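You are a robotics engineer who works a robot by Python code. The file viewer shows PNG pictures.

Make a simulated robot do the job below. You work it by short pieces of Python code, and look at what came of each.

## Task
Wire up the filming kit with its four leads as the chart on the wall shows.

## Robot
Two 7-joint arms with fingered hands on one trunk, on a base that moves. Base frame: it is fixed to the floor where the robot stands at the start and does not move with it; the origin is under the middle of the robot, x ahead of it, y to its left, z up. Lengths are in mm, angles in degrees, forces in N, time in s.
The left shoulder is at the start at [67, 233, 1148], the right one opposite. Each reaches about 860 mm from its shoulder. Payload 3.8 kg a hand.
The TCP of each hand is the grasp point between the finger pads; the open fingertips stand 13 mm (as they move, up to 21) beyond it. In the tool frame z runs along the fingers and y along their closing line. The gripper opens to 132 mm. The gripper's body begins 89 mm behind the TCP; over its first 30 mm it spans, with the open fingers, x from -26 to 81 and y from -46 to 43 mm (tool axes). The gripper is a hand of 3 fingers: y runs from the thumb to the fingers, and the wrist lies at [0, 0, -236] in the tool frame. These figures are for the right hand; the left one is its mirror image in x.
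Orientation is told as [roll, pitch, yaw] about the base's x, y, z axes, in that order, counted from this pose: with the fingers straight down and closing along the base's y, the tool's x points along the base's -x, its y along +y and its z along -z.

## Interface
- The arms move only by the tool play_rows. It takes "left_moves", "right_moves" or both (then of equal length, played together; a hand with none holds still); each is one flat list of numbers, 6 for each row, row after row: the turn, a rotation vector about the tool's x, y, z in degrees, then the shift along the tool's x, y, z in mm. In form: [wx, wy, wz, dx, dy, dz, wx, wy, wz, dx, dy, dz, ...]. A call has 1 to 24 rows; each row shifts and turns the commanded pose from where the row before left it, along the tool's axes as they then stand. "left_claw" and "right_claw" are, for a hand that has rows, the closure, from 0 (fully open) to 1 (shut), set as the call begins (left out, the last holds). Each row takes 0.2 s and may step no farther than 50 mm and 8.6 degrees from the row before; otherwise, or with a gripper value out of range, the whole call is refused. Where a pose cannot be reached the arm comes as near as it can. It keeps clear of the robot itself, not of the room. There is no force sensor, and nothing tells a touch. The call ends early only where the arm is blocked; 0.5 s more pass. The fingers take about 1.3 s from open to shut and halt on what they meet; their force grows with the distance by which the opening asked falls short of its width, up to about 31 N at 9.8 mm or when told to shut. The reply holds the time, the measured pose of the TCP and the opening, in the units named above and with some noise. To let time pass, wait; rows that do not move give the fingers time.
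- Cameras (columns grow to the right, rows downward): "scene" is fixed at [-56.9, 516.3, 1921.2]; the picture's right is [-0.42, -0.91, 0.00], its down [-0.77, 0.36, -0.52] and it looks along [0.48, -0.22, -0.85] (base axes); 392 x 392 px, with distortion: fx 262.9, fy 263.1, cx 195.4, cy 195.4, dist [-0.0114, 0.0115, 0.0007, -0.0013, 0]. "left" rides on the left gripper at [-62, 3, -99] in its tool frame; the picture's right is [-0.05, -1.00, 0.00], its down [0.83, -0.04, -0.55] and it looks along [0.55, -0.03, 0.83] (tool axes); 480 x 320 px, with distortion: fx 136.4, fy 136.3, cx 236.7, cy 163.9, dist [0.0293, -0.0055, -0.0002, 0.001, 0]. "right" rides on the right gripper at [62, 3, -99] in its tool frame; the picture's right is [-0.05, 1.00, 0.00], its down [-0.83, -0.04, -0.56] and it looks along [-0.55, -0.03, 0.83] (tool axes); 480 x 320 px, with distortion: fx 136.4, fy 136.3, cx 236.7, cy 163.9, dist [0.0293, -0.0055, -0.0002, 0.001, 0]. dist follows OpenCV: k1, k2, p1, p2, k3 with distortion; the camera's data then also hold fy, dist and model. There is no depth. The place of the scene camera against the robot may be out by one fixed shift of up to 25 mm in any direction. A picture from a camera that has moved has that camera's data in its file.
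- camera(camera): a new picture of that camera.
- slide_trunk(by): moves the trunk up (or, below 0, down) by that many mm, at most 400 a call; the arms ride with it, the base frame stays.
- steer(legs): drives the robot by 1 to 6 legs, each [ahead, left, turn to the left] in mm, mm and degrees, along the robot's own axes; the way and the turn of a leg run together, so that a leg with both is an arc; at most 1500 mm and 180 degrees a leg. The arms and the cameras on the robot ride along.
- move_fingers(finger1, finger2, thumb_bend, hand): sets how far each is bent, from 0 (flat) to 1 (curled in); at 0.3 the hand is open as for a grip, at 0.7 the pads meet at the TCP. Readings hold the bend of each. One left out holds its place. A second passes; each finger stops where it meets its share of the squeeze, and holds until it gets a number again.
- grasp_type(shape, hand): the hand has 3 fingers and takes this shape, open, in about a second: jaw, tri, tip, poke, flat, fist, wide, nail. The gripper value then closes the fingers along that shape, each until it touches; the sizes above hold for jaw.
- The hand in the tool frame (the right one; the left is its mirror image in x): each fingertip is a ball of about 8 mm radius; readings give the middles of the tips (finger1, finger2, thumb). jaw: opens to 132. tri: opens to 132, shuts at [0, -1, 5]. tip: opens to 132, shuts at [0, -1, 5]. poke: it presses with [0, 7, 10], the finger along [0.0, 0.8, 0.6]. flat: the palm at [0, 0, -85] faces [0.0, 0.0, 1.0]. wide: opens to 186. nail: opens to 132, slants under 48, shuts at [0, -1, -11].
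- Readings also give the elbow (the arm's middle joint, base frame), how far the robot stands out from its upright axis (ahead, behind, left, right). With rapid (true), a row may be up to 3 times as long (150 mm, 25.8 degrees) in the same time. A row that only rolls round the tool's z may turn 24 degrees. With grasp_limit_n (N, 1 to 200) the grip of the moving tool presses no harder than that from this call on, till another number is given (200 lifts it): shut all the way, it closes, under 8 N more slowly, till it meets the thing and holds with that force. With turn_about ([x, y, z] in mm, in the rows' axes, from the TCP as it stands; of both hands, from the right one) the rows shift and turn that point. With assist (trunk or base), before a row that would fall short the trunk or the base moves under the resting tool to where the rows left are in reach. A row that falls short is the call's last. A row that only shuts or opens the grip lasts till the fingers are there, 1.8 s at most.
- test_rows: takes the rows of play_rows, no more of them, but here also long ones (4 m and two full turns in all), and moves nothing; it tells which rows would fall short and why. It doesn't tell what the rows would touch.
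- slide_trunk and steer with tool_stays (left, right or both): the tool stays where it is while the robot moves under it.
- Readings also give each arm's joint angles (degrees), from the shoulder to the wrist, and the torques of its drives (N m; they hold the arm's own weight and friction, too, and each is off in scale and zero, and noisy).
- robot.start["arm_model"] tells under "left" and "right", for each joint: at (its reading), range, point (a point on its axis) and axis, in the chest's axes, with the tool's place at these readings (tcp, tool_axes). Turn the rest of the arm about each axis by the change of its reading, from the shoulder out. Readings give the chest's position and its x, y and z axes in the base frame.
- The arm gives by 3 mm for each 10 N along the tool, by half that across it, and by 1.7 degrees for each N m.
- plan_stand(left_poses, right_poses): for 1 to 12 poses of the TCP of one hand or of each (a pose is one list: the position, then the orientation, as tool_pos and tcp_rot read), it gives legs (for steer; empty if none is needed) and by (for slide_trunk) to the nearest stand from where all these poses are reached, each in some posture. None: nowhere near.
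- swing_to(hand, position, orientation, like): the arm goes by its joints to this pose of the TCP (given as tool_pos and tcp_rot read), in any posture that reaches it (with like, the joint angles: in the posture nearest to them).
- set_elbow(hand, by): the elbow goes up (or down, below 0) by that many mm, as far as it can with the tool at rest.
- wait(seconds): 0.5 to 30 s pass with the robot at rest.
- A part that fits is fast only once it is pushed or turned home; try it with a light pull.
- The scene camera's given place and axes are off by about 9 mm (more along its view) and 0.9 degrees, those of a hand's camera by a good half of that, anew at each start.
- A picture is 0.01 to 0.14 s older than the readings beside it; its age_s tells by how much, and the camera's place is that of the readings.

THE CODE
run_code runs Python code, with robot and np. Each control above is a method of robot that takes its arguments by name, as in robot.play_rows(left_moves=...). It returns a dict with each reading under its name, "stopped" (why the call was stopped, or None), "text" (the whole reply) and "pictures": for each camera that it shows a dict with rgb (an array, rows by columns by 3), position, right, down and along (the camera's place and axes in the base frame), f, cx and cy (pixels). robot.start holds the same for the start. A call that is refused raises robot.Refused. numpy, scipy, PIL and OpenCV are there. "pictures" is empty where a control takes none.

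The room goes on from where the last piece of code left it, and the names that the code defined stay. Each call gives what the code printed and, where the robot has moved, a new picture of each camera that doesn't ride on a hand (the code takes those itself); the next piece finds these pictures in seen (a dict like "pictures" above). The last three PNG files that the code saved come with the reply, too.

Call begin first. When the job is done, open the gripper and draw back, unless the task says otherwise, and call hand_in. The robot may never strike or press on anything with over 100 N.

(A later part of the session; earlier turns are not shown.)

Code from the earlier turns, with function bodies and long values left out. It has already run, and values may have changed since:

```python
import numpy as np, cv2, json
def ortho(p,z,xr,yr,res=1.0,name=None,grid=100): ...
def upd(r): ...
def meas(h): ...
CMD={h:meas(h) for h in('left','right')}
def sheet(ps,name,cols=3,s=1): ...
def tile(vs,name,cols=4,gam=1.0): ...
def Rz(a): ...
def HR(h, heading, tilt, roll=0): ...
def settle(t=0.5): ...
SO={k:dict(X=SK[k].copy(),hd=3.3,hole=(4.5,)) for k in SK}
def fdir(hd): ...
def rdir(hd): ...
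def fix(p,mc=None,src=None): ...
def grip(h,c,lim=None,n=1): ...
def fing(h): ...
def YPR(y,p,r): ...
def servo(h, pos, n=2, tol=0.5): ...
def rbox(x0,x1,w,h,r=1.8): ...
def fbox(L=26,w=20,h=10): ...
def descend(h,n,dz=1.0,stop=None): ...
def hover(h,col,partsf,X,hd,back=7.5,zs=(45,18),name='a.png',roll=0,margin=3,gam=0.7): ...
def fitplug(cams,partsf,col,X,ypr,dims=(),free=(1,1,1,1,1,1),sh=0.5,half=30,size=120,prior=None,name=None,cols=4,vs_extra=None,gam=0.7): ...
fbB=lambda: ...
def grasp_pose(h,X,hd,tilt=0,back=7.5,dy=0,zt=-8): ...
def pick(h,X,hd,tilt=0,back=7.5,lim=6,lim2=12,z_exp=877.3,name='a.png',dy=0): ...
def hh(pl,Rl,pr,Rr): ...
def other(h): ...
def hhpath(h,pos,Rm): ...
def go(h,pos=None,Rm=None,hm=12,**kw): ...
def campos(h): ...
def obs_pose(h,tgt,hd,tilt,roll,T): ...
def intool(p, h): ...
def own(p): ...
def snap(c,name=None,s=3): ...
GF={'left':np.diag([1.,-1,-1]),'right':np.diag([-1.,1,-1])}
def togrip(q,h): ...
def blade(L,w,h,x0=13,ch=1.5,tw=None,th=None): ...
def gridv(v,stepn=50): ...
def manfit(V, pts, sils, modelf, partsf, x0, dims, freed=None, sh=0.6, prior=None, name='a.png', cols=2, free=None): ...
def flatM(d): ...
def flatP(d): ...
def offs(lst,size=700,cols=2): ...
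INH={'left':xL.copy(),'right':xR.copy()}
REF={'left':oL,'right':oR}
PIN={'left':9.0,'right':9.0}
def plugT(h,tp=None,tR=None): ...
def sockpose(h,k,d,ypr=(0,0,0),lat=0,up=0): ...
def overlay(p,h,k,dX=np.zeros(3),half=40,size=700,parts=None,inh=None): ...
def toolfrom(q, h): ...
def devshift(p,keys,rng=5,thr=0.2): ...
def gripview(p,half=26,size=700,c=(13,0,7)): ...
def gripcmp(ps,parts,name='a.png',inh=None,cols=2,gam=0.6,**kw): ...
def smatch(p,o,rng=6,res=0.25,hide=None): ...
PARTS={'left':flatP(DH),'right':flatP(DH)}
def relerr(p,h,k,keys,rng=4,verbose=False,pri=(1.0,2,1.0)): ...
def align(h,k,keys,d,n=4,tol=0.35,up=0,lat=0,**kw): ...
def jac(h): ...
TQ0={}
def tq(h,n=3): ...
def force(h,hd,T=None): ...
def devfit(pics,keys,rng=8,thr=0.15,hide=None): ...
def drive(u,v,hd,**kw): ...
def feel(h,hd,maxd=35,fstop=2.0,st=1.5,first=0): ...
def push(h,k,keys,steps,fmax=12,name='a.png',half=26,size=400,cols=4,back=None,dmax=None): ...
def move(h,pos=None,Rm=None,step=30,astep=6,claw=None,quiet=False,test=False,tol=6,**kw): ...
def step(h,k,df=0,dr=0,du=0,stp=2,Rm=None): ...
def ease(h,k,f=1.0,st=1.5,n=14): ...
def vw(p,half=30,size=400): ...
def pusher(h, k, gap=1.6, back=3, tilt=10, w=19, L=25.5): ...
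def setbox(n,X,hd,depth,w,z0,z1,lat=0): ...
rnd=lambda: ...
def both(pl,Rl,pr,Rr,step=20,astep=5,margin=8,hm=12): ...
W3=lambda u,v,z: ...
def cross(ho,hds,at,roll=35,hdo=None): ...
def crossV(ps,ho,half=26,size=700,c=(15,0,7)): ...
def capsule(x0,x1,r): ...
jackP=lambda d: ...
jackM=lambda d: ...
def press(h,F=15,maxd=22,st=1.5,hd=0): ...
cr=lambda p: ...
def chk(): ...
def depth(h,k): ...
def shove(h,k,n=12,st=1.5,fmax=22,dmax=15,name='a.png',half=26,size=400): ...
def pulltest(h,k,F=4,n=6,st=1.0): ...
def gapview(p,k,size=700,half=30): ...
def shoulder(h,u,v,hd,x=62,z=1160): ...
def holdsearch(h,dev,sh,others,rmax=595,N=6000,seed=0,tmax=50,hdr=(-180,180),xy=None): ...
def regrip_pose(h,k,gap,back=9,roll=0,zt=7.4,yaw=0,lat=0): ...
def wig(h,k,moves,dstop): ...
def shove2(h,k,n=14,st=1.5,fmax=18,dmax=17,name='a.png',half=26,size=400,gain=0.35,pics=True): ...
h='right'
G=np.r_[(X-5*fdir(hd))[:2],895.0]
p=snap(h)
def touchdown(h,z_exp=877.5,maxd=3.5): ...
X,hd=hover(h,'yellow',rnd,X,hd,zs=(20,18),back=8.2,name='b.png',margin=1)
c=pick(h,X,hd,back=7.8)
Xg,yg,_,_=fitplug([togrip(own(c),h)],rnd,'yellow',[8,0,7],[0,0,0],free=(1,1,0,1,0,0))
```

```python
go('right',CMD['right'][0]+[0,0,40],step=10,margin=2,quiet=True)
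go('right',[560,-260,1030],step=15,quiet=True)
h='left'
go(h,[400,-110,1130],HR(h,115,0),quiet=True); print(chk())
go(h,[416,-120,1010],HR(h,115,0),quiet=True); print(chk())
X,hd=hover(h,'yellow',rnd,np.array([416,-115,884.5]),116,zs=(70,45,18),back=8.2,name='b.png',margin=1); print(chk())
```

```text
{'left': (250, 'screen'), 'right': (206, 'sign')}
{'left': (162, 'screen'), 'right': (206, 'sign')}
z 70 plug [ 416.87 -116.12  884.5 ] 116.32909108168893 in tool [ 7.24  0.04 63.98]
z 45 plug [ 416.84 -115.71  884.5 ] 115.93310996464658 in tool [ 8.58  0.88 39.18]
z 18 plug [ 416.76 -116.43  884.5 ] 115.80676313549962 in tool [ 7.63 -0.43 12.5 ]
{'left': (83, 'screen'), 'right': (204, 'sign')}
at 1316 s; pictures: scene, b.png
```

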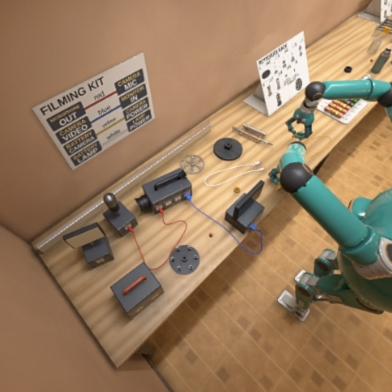

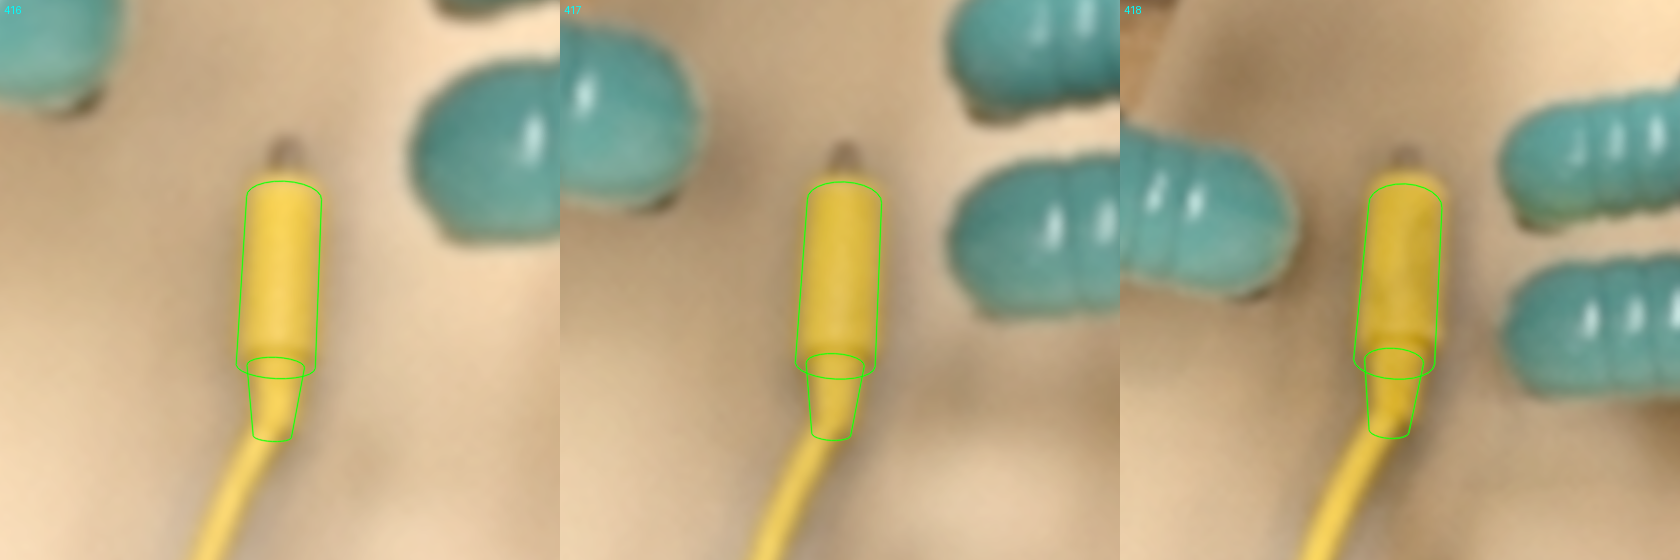

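```python
c=pick(h,X,hd,back=7.4,z_exp=876.5)
Xg,yg,_,_=fitplug([togrip(own(c),h)],rnd,'yellow',[8,0,7],[0,0,0],free=(1,1,0,1,0,0)); print(Xg,yg)
REF[h]=c; INH[h]=np.r_[Xg,yg]
go('left',CMD['left'][0]+[0,0,60],step=10,margin=2,quiet=True)
both(W3(350,-260,1100),HR('left',110,0),W3(410,-520,1100),HR('right',110,0))
both(W3(310,-200,1230),HR('left',70,0),W3(330,-520,1230),HR('right',70,0))
both(W3(230,-130,1240),HR('left',20,0),W3(230,-480,1240),HR('right',20,0)); print(chk())
settle(1); a=snap('left'); b=snap('right'); sheet([a,b],'b.png',2,2)
```

```text
[(879.6, 880.0, -1.2), (878.6, 880.0, -0.7), (877.6, 877.7, -0.8), (876.6, 877.4, -2.3), (875.6, 877.3, -2.2), (874.6, 877.8, -5.9)]
left nail open 6.2 bend [0.74, 0.74, 0.58] tips [[-12.4, 9.6, -11.3], [11.9, 9.9, -11.5], [0.2, -12.4, -12.3]]
left nail open 5.9 bend [0.74, 0.74, 0.89] tips [[-12.4, 9.6, -11.3], [11.9, 9.9, -11.5], [0.4, -11.9, -12.4]]
left nail open 5.5 bend [0.74, 0.74, 0.89] tips [[-12.4, 9.6, -11.3], [11.9, 9.9, -11.5], [0.4, -11.9, -12.4]]
[9.07 2.02 7.  ] [2.35 0.   0.  ]
{'left': (297, 'screen'), 'right': (395, 'bench')}
at 1338 s; pictures: scene, a.png, b.png
```

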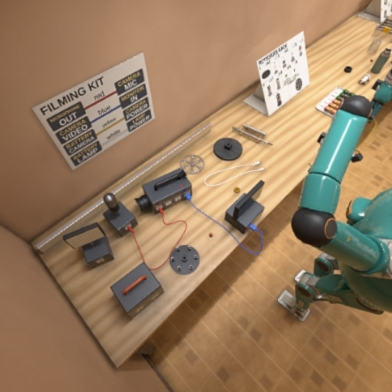

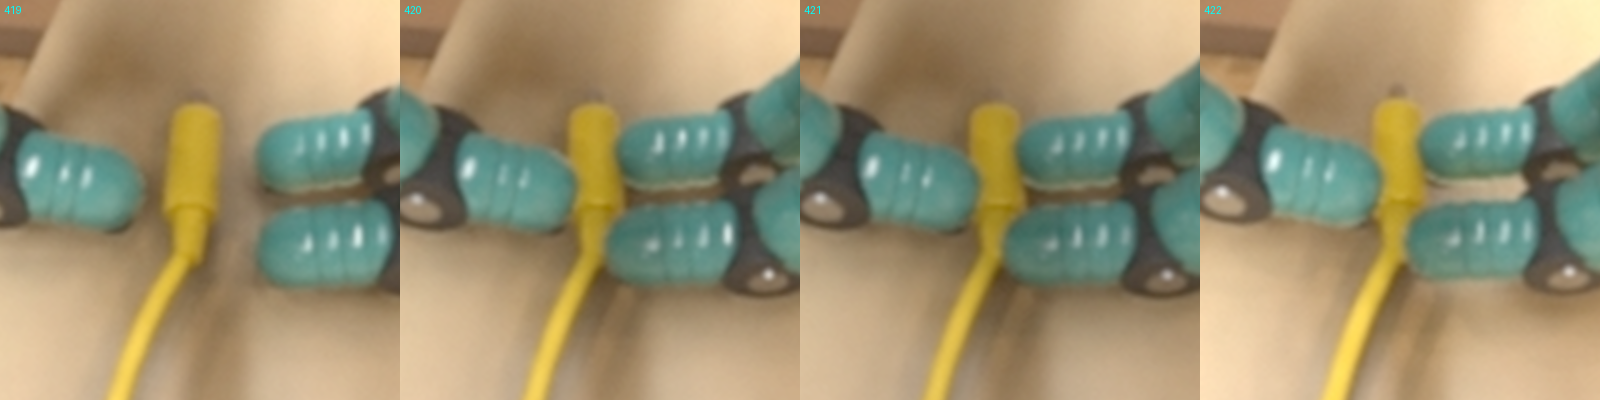

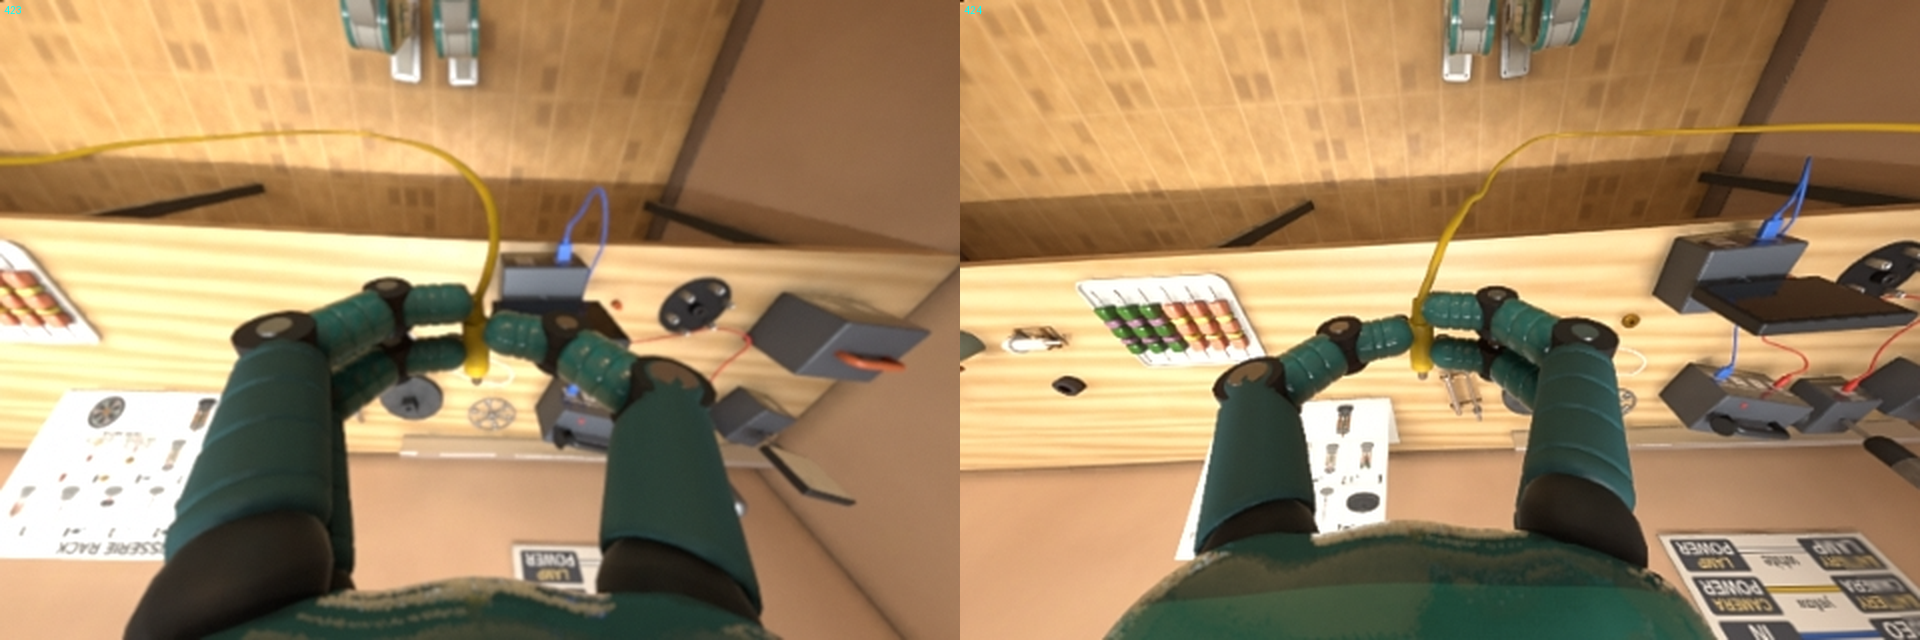

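```python
drive(-200,-280,20)
CL=cross('left',(-40,-90),W3(200,-190,1230))
VL=crossV(CL,'left'); tile(VL,'a.png',2,gam=0.6)
CR=cross('right',(80,130),W3(200,-370,1230))
VR=crossV(CR,'right'); tile(VR,'b.png',2,gam=0.6)
```

```text
drive None [ -85.2 -331.3   19.9] uv [-193.37 -282.18] arms (360, 'screen') (463, 'bench')
at 1372 s; pictures: scene, a.png, b.png
```

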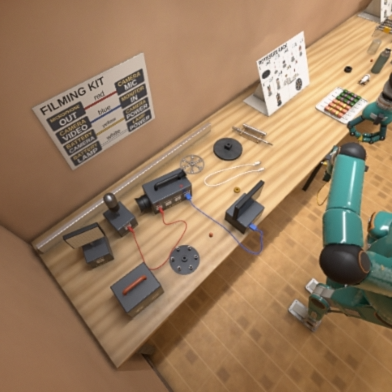

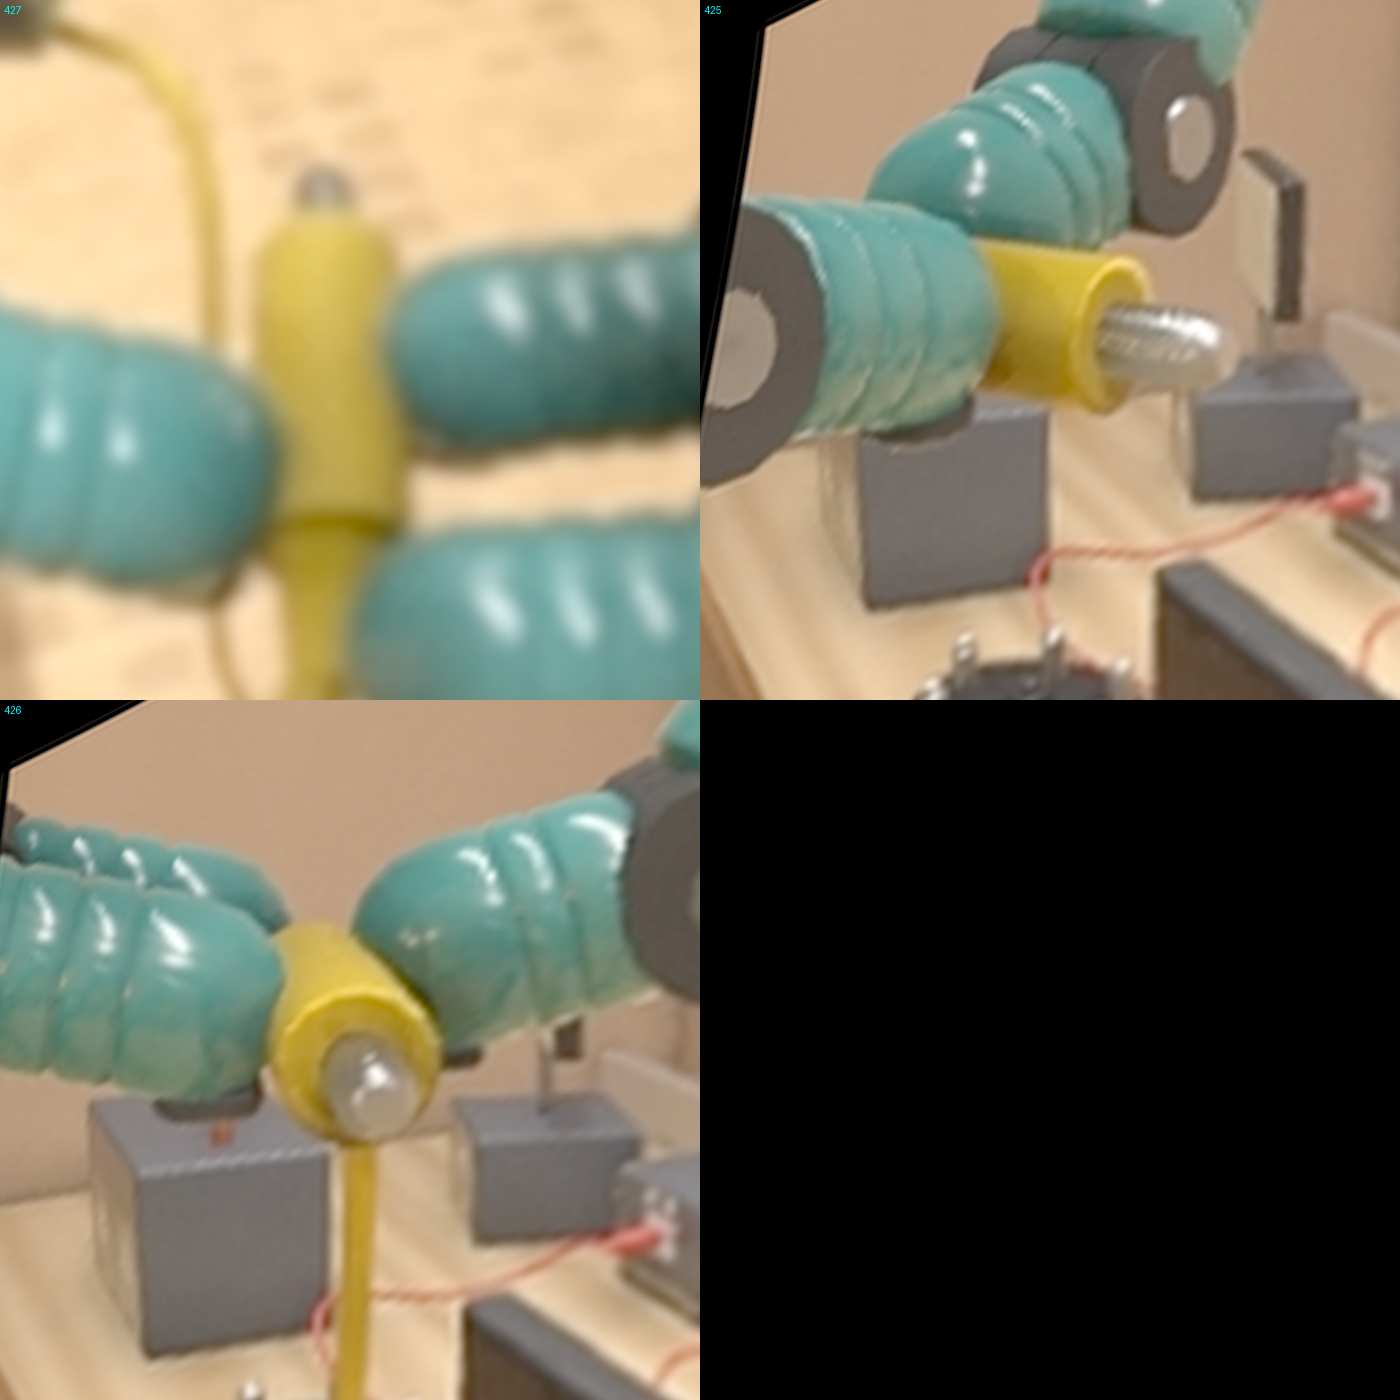

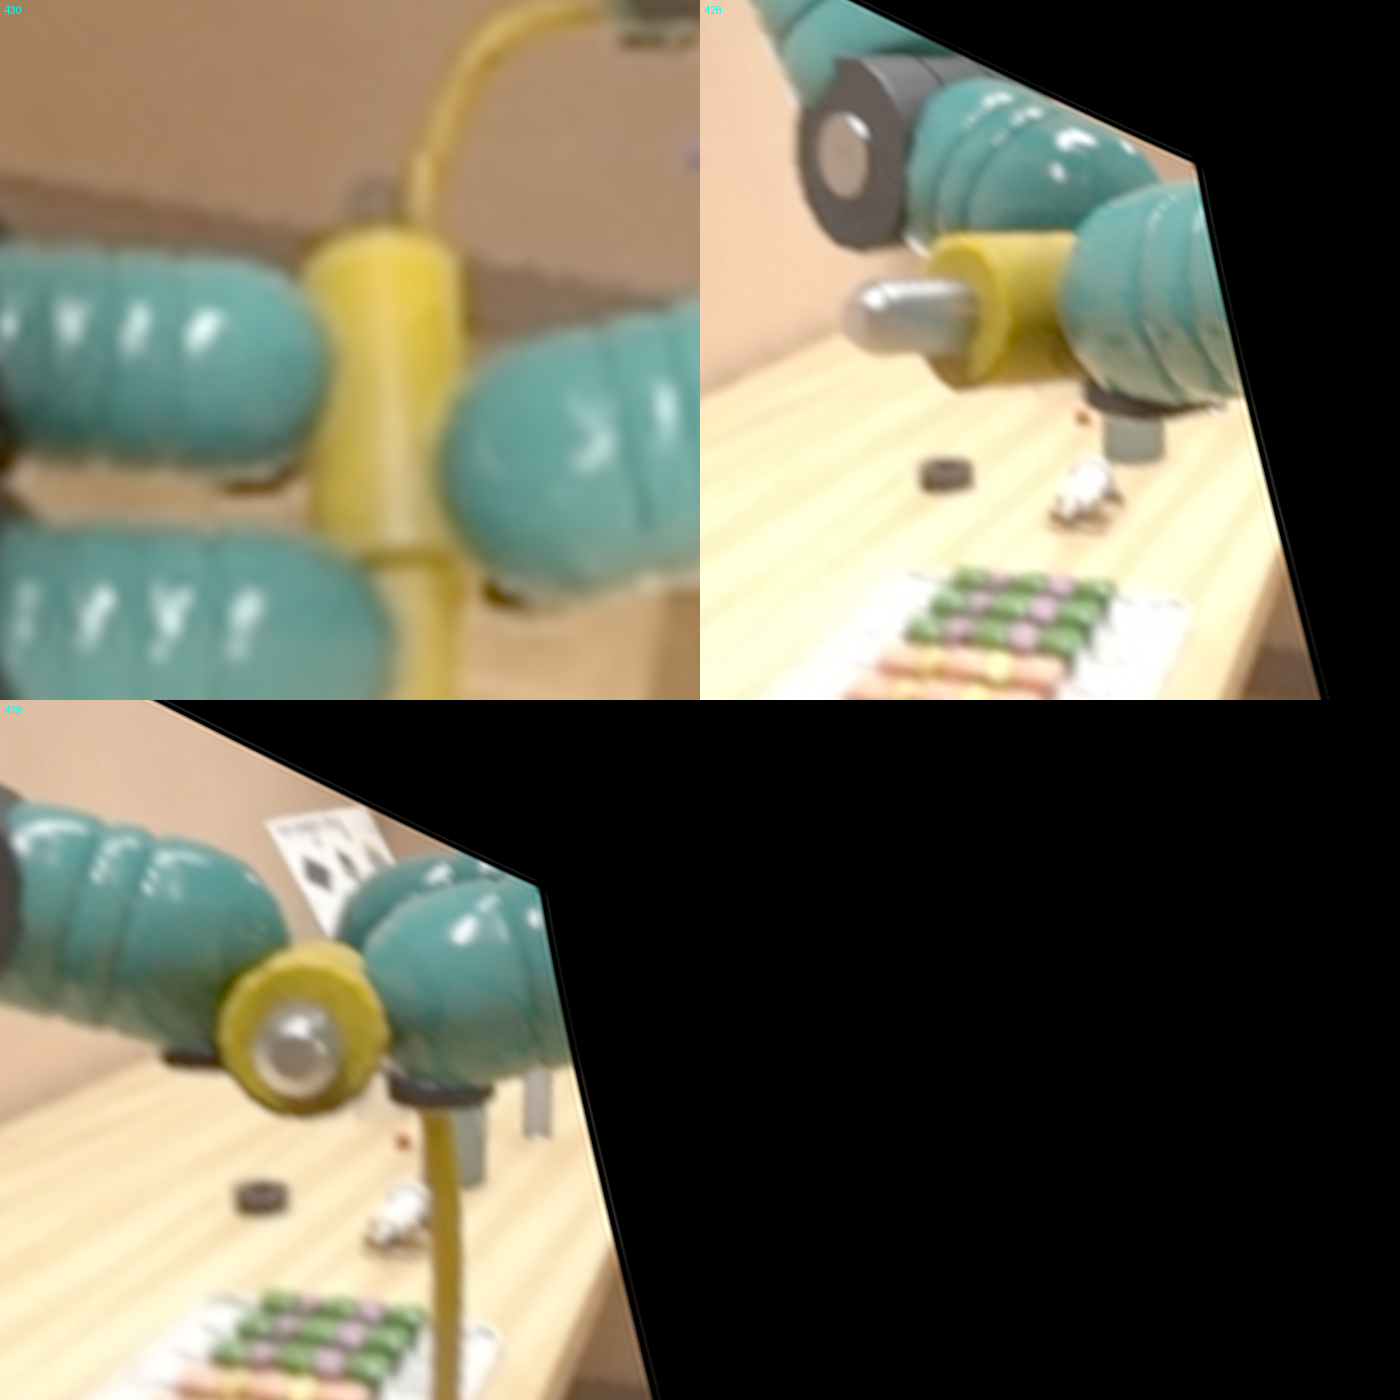

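```python
DB=dict(L=26,R=5.5,P=9.7,r=2.75)
pts=offs([(0,'reartop',328,517),(1,'base',1112,338),(2,'base',357,1063),(2,'ball',373,1094)])
sils=offs([(0,2,324,164),(0,2,295,200),(0,2,355,200),(0,0,256,280),(0,0,260,350),(0,0,394,270),(0,0,408,480),(0,0,325,212),
 (1,2,1233,357),(1,2,1160,306),(1,2,1160,385),(1,2,1200,388),(1,0,1000,241),(1,0,1120,256),(1,0,1000,392),(1,0,1100,414),(1,0,1147,290),
 (2,0,272,1060),(2,0,442,1060),(2,0,345,1143),(2,0,320,921),(2,0,400,982),(2,2,419,1090),(2,2,373,1140)])
x,d=manfit2(VL,pts,sils,jackM,jackP,[9,2,7.5,2,0,0],DB,sh=1.5,prior=[5,5,0.7,15,15,0.01],name='a.png'); INH['left']=x; dl=d
pts=offs([(0,'reartop',405,555),(1,'base',965,313),(2,'base',304,1033),(2,'ball',299,1051)])
sils=offs([(0,2,378,178),(0,2,352,210),(0,0,304,280),(0,0,314,500),(0,0,458,280),(0,0,466,350),(0,0,380,226),
 (1,2,843,317),(1,2,900,279),(1,2,900,353),(1,0,960,234),(1,0,1060,231),(1,0,965,389),(1,0,1060,379),
 (2,0,220,1035),(2,0,388,1035),(2,0,303,1116),(2,0,318,939),(2,2,253,1050),(2,2,299,1097)])
x,d=manfit2(VR,pts,sils,jackM,jackP,[7,-2,7.8,-1,0,0],DB,sh=1.5,prior=[5,5,0.7,15,15,0.01],name='b.png'); INH['right']=x
for k in('left','right'): PIN[k]=9.7; PARTS[k]=jackP(dict(L=26,R=5.5,P=9.7,r=2.75))
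REF['left']=CL[0]; REF['right']=CR[0]
both(W3(180,-130,1230),HR('left',20,0),W3(180,-430,1230),HR('right',20,0))
drive(-260,-280,20); drive(-260,90,20)
print([(Rz(-20)@meas(k)[0]).round() for k in('left','right')])
```

```text
pose [ 9.97  1.3   7.65  3.05 -0.65  0.  ] sd [0.58 0.14 0.56 0.52 0.56 0.01] {'L': 26.7, 'R': 5.61, 'P': 9.43, 'r': 2.74} shift [-0.   -0.   -3.27 -1.21 -2.05 -0.12] rms 0.20459361657874545
pose [ 7.28 -2.38  7.85 -3.1  -4.59  0.  ] sd [0.69 0.15 0.55 0.66 0.61 0.01] {'L': 26.97, 'R': 5.73, 'P': 9.78, 'r': 2.7} shift [-0.    0.   -0.38 -1.29 -0.29 -0.05] rms 0.17720406770734692
drive None [-152.1 -356.3   19.6] uv [-264.79 -282.79] arms (404, 'screen') (508, 'screen')
drive None [-274.4   -2.5   19.9] uv [-258.71   91.5 ] arms (146, 'wallL') (403, 'screen')
[array([ 117.,  243., 1229.]), array([ 118.,  -58., 1230.])]
at 1383 s; pictures: scene, a.png, b.png
```

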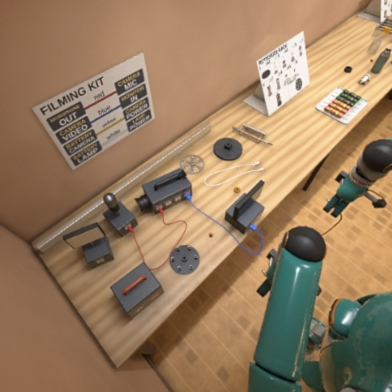

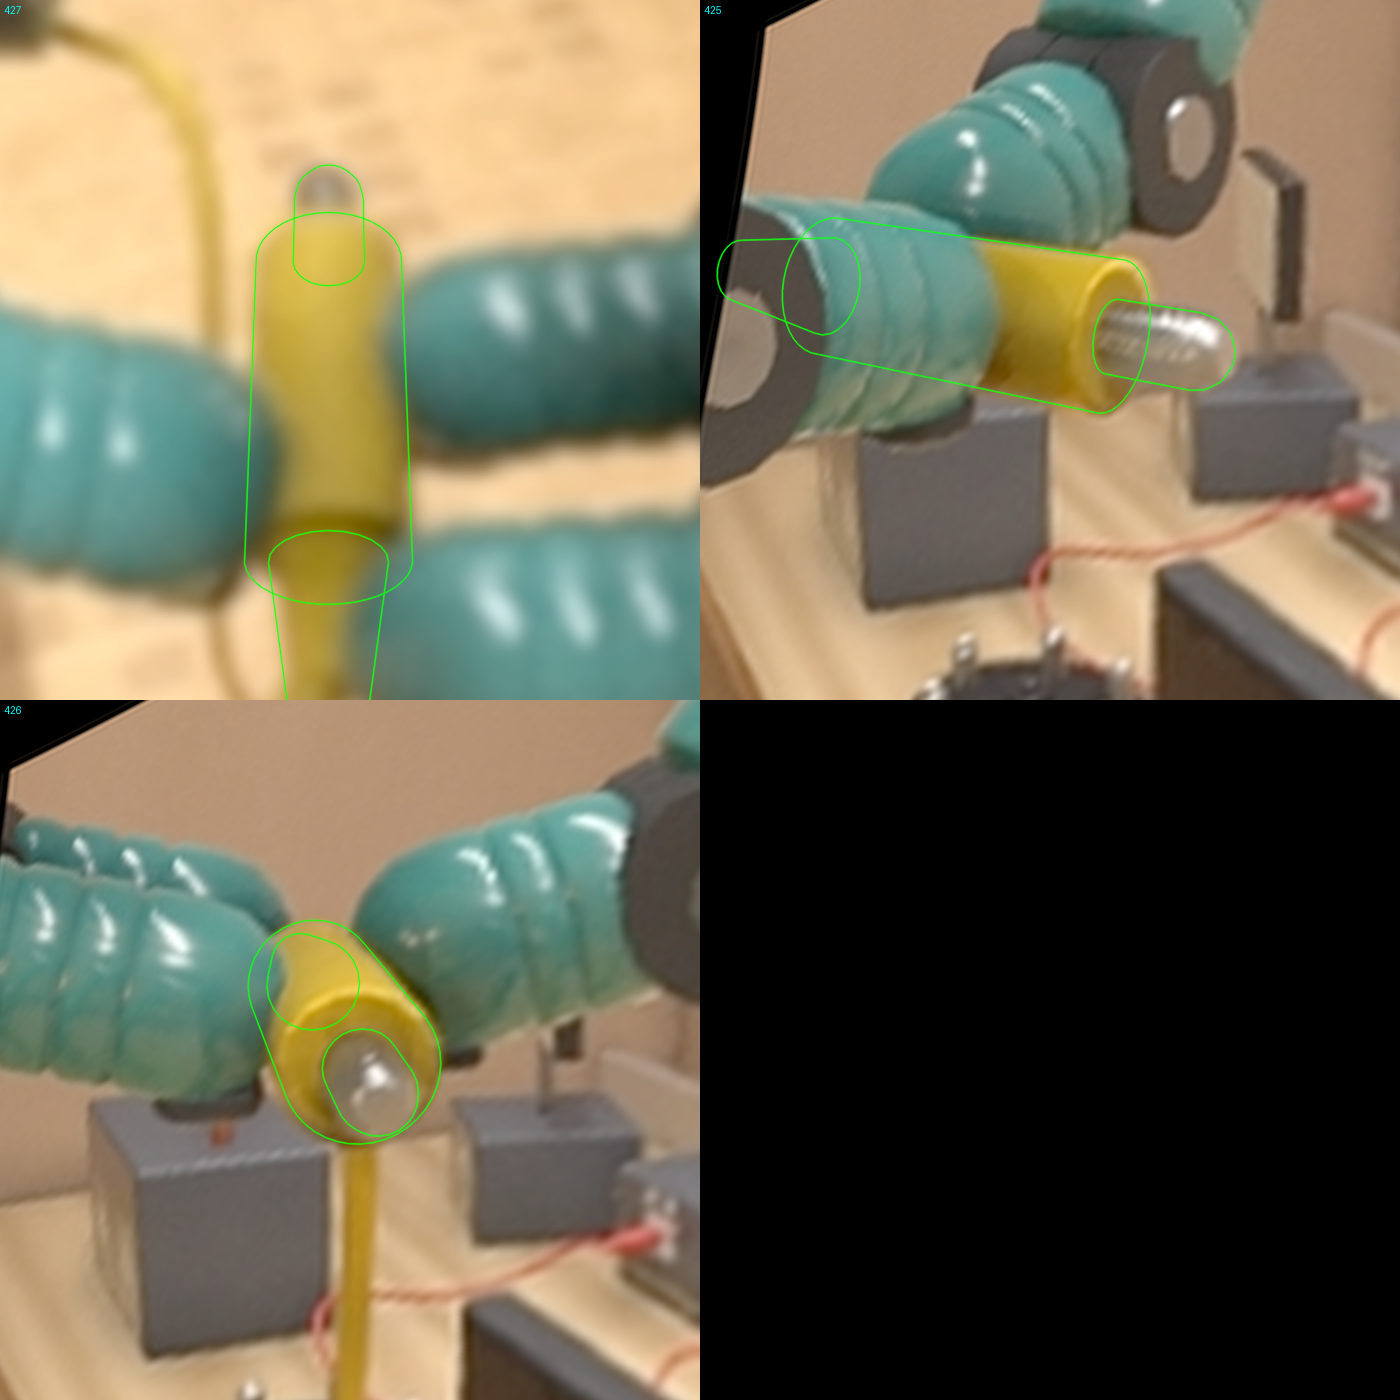

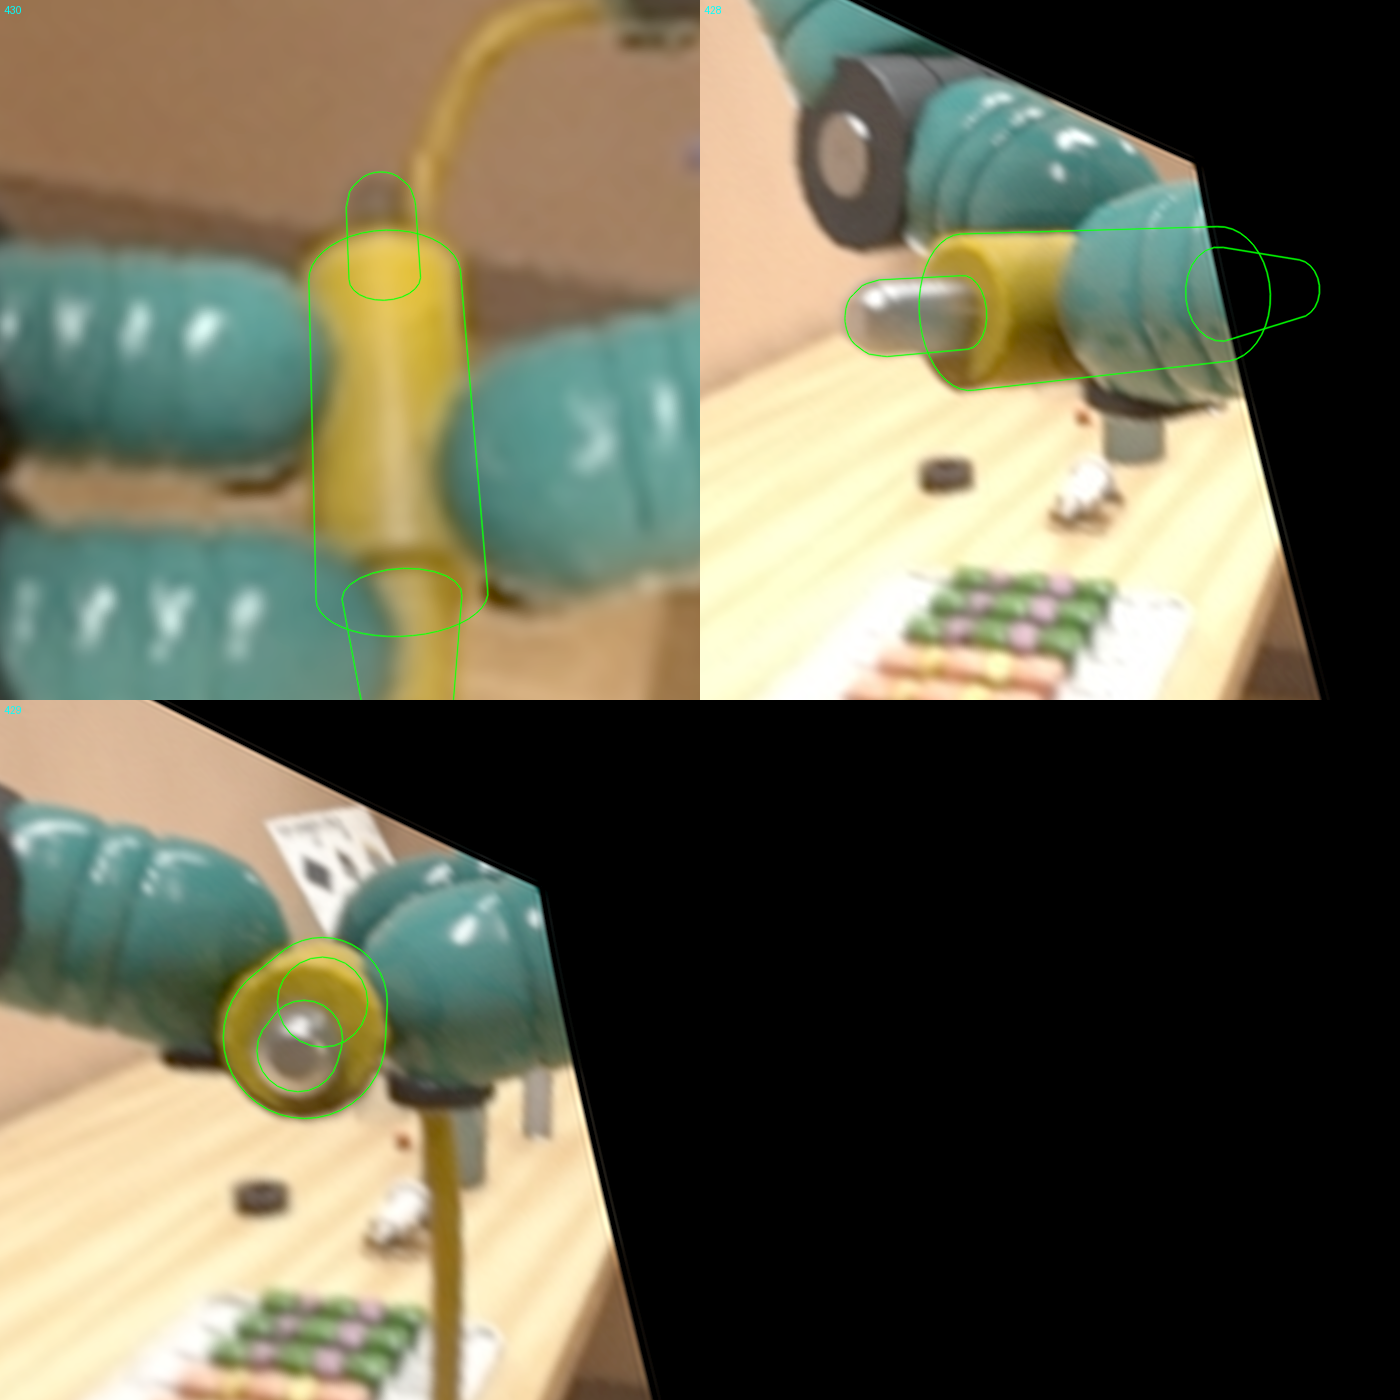

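```python
both(W3(150,380,1150),HR('left',20,0),W3(160,160,1150),HR('right',15,0)); print(chk())
drive(-260,80,33); print([(Rz(-20)@meas(k)[0]).round() for k in('left','right')])
drive(-120,80,33); print([(Rz(-20)@meas(k)[0]).round() for k in('left','right')],chk())
h='left'; k='bCAM'; BK=['bCAM','bLAMP']; ps=[]
P,Rm=sockpose(h,k,60,lat=35,up=70)
both(P,Rm,W3(250,300,1060),HR('right',15,0)); print(chk()); settle(); ps.append(snap(h))
for d,lat,up in((50,30,25),(35,-5,15),(20,0,0)):
    P,Rm=sockpose(h,k,d,lat=lat,up=up); go(h,P,Rm,step=12,quiet=True,margin=5); settle(); ps.append(snap(h)); print(chk())
def plates(ps,h,keys,rng=6):
    for p in ps:
        q=fix(p); tp,tR=toolfrom(q,h); Rp=tR@GF[h]@YPR(*INH[h][3:]); c=tp+tR@GF[h]@INH[h][:3]
        print(p['id'],[(kk,(lambda m: m and (round(m[1],3),round(m[2],2),np.round(m[3],1)))(smatch(q,SO[kk],rng,hide=[c+W@Rp.T for W in PARTS[h]]))) for kk in keys])
plates(ps,h,BK)
tile([overlay(p,h,k,parts=PARTS[h],half=75,size=650) for p in ps],'a.png',2)
```

```text
{'left': (63, 'wallL'), 'right': (319, 'screen')}
drive None [-271.1  -11.7   33.2] uv [-258.75   81.73] arms (43, 'wallL') (331, 'screen')
[array([  72.,  455., 1149.]), array([ 132.,  245., 1149.])]
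drive None [-140.5   30.    33.5] uv [-121.77   76.24] arms (46, 'wallL') (251, 'screen')
[array([ 208.,  453., 1150.]), array([ 268.,  241., 1149.])] {'left': (46, 'wallL'), 'right': (251, 'screen')}
{'left': (39, 'wallL'), 'right': (222, 'screen')}
{'left': (43, 'wallL'), 'right': (224, 'screen')}
{'left': (42, 'wallL'), 'right': (223, 'screen')}
{'left': (50, 'wallL'), 'right': (223, 'screen')}
431 [('bCAM', (0.048, 0.0, array([0.4, 0.7]))), ('bLAMP', (0.107, 0.38, array([-0.5,  1.5])))]
432 [('bCAM', (0.037, 0.0, array([0.3, 0.6]))), ('bLAMP', (0.036, 0.0, array([-0.1,  0.9])))]
433 [('bCAM', (0.032, 0.01, array([0.5, 0.2]))), ('bLAMP', (0.509, 0.67, array([-0.3,  0.7])))]
434 [('bCAM', (0.047, 0.0, array([0.5, 0.4]))), ('bLAMP', (0.391, 0.72, array([0. , 0.2])))]
at 1403 s; pictures: scene, a.png
```

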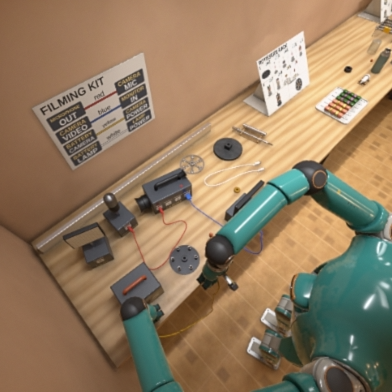

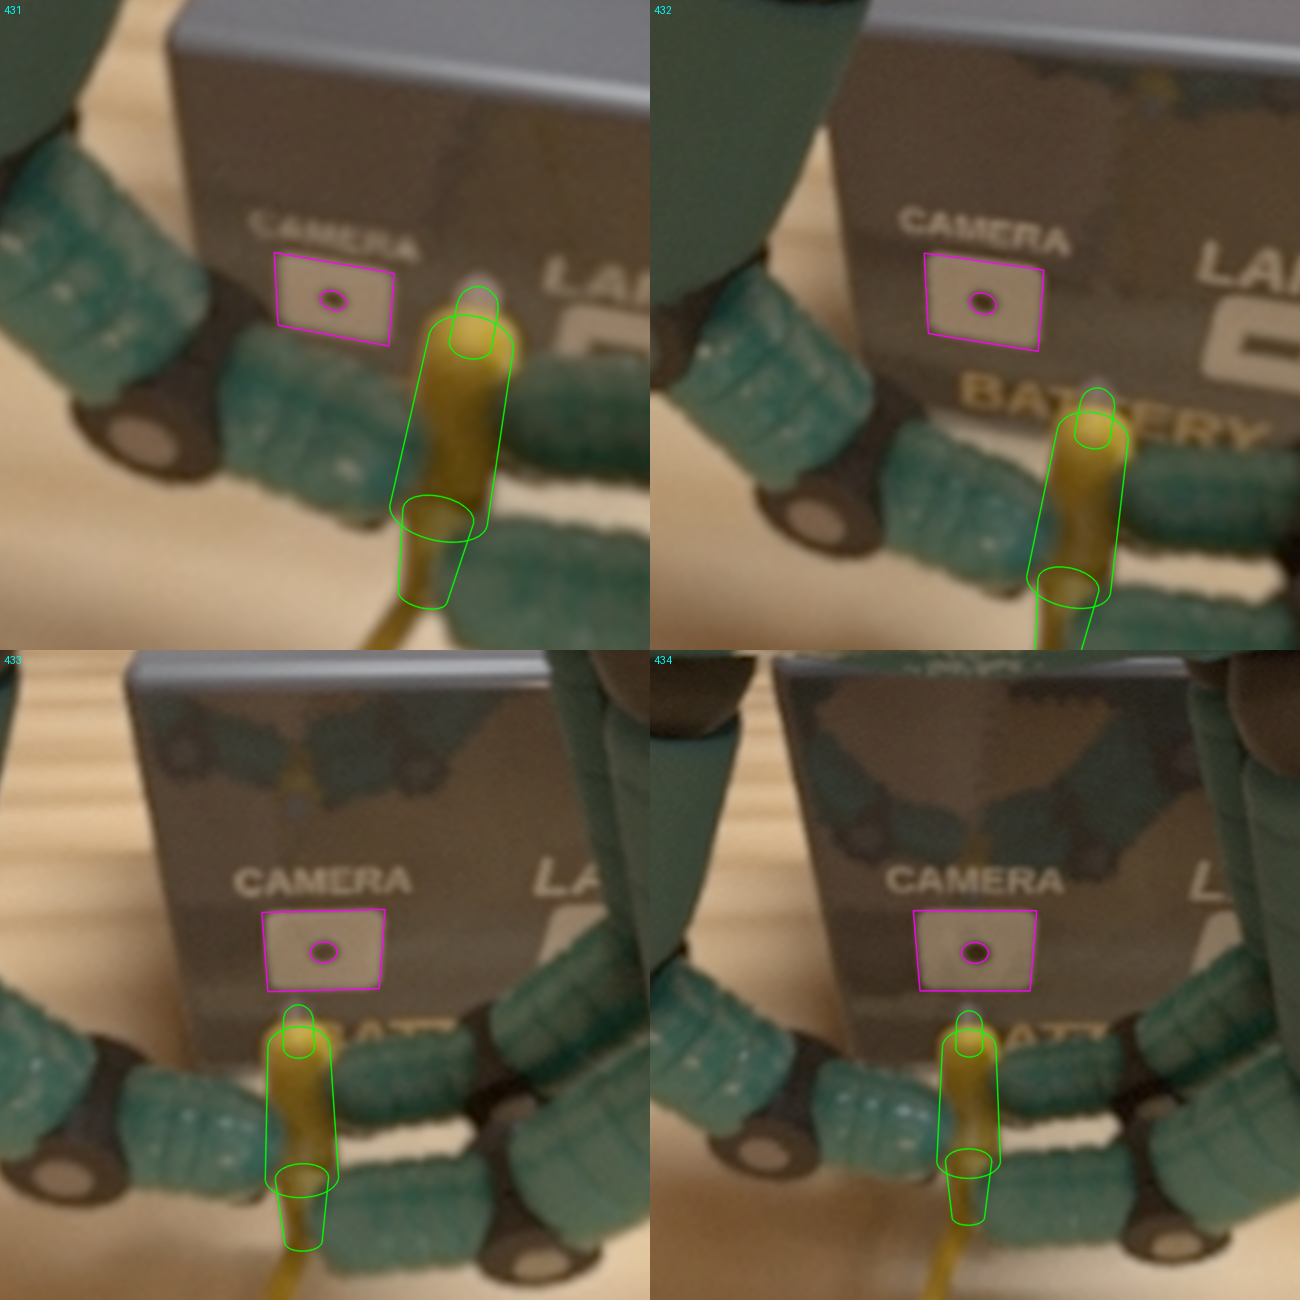

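```python
devfit(ps,BK)
for kk in BK: SO[kk]['hd']=15.8
gripcmp([REF['left'],ps[0],ps[3]],PARTS['left'],'b.png',cols=3,size=520)
INH[h][2]+=0.15; INH[h][4]=-2.0
P,Rm=sockpose(h,k,9,ypr=(0,-0.7,0)); go(h,P,Rm,step=4,margin=2,quiet=True)
p,e,dX=align(h,k,[k],9)
p2,e,dX2=align(h,k,[k],3.5); print(chk())
tile([overlay(p,h,k,dX,parts=PARTS[h],half=22,size=700),overlay(p2,h,k,dX2,parts=PARTS[h],half=22,size=700)],'a.png',2)
```

```text
[(431, 'bCAM'), (432, 'bCAM'), (432, 'bLAMP'), (433, 'bCAM'), (434, 'bCAM')] rms px 0.10596792872470324 {'bCAM': array([166.76, 633.66, 923.87]), 'bLAMP': array([184.54, 569.88, 924.39])} hd 16.86955797934011
pic 435 tip fwd/right/up [-8.83 -1.2  -0.59] ang [ 0.25 -0.71 -0.02] dX(f,r,u) [-0.54  0.11 -0.58] ['bCAM']
pic 436 tip fwd/right/up [-8.34  0.24  0.15] ang [ 0.25 -0.7  -0.03] dX(f,r,u) [-0.26 -0.38 -0.28] ['bCAM']
pic 437 tip fwd/right/up [-8.37  0.23  0.08] ang [ 0.25 -0.7  -0.03] dX(f,r,u) [-0.23 -0.38 -0.25] ['bCAM']
pic 438 tip fwd/right/up [-3.73 -0.14 -0.41] ang [ 0.25 -0.7  -0.03] dX(f,r,u) [-0.25 -0.96 -0.26] ['bCAM']
pic 439 tip fwd/right/up [-3.76 -0.26 -0.33] ang [ 0.25 -0.7  -0.03] dX(f,r,u) [-0.23 -0.95 -0.23] ['bCAM']
{'left': (58, 'wallL'), 'right': (223, 'screen')}
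at 1409 s; pictures: scene, b.png, a.png
```

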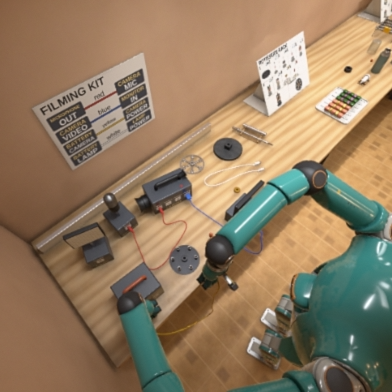

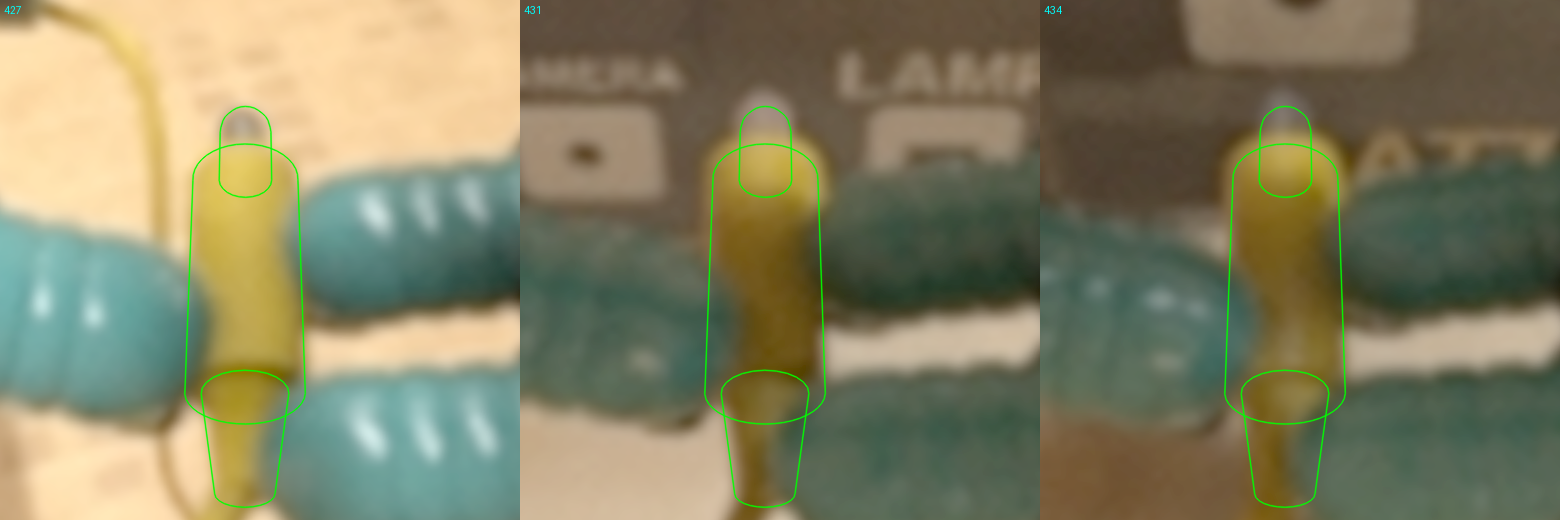

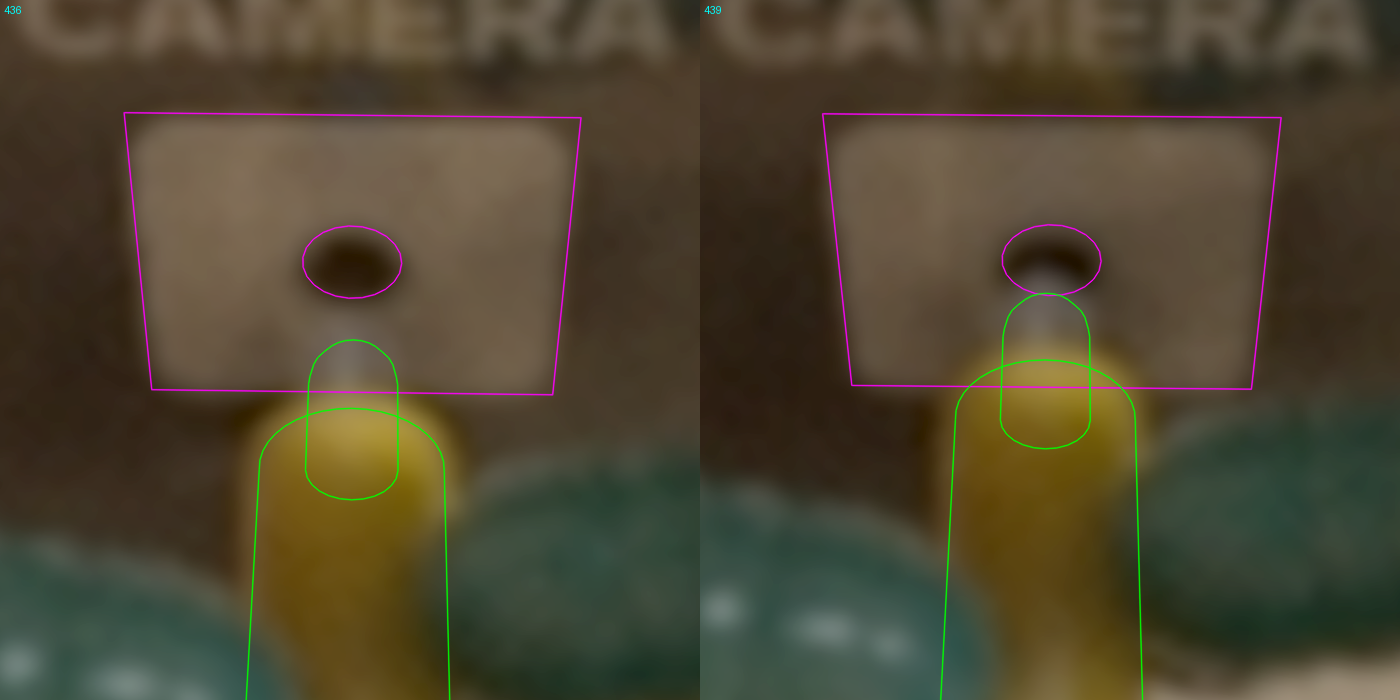

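```python
TQ0[h]=tq(h); X0b=SO[k]['X'].copy()
shove2(h,k,n=8,st=1.5,fmax=6,dmax=5)
```

```text
F  -0.2  -0.0  -0.5  depth  -1.0  0.3  0.7  holder moved  0.1 5.2
F   0.3  -0.1  -0.3  depth   0.1 -1.4  1.0  holder moved -0.0 4.7
F   0.7   0.1  -0.1  depth   0.5 -1.1  0.9  holder moved -0.1 4.7
F   2.4   0.3  -0.1  depth   1.4  0.7 -0.1  holder moved -0.3 4.7
F   3.1  -0.7   0.2  depth   2.3 -1.5  1.0  holder moved -0.3 4.7
F   4.3   0.3   0.7  depth   1.7  0.4  0.1  holder moved -1.5 4.7
F   6.3  -0.5   1.5  depth   3.2 -0.9 -0.9  holder moved -1.8 4.7
{'left': (63, 'wallL'), 'right': (222, 'screen')}
at 1414 s; pictures: scene, a.png
```

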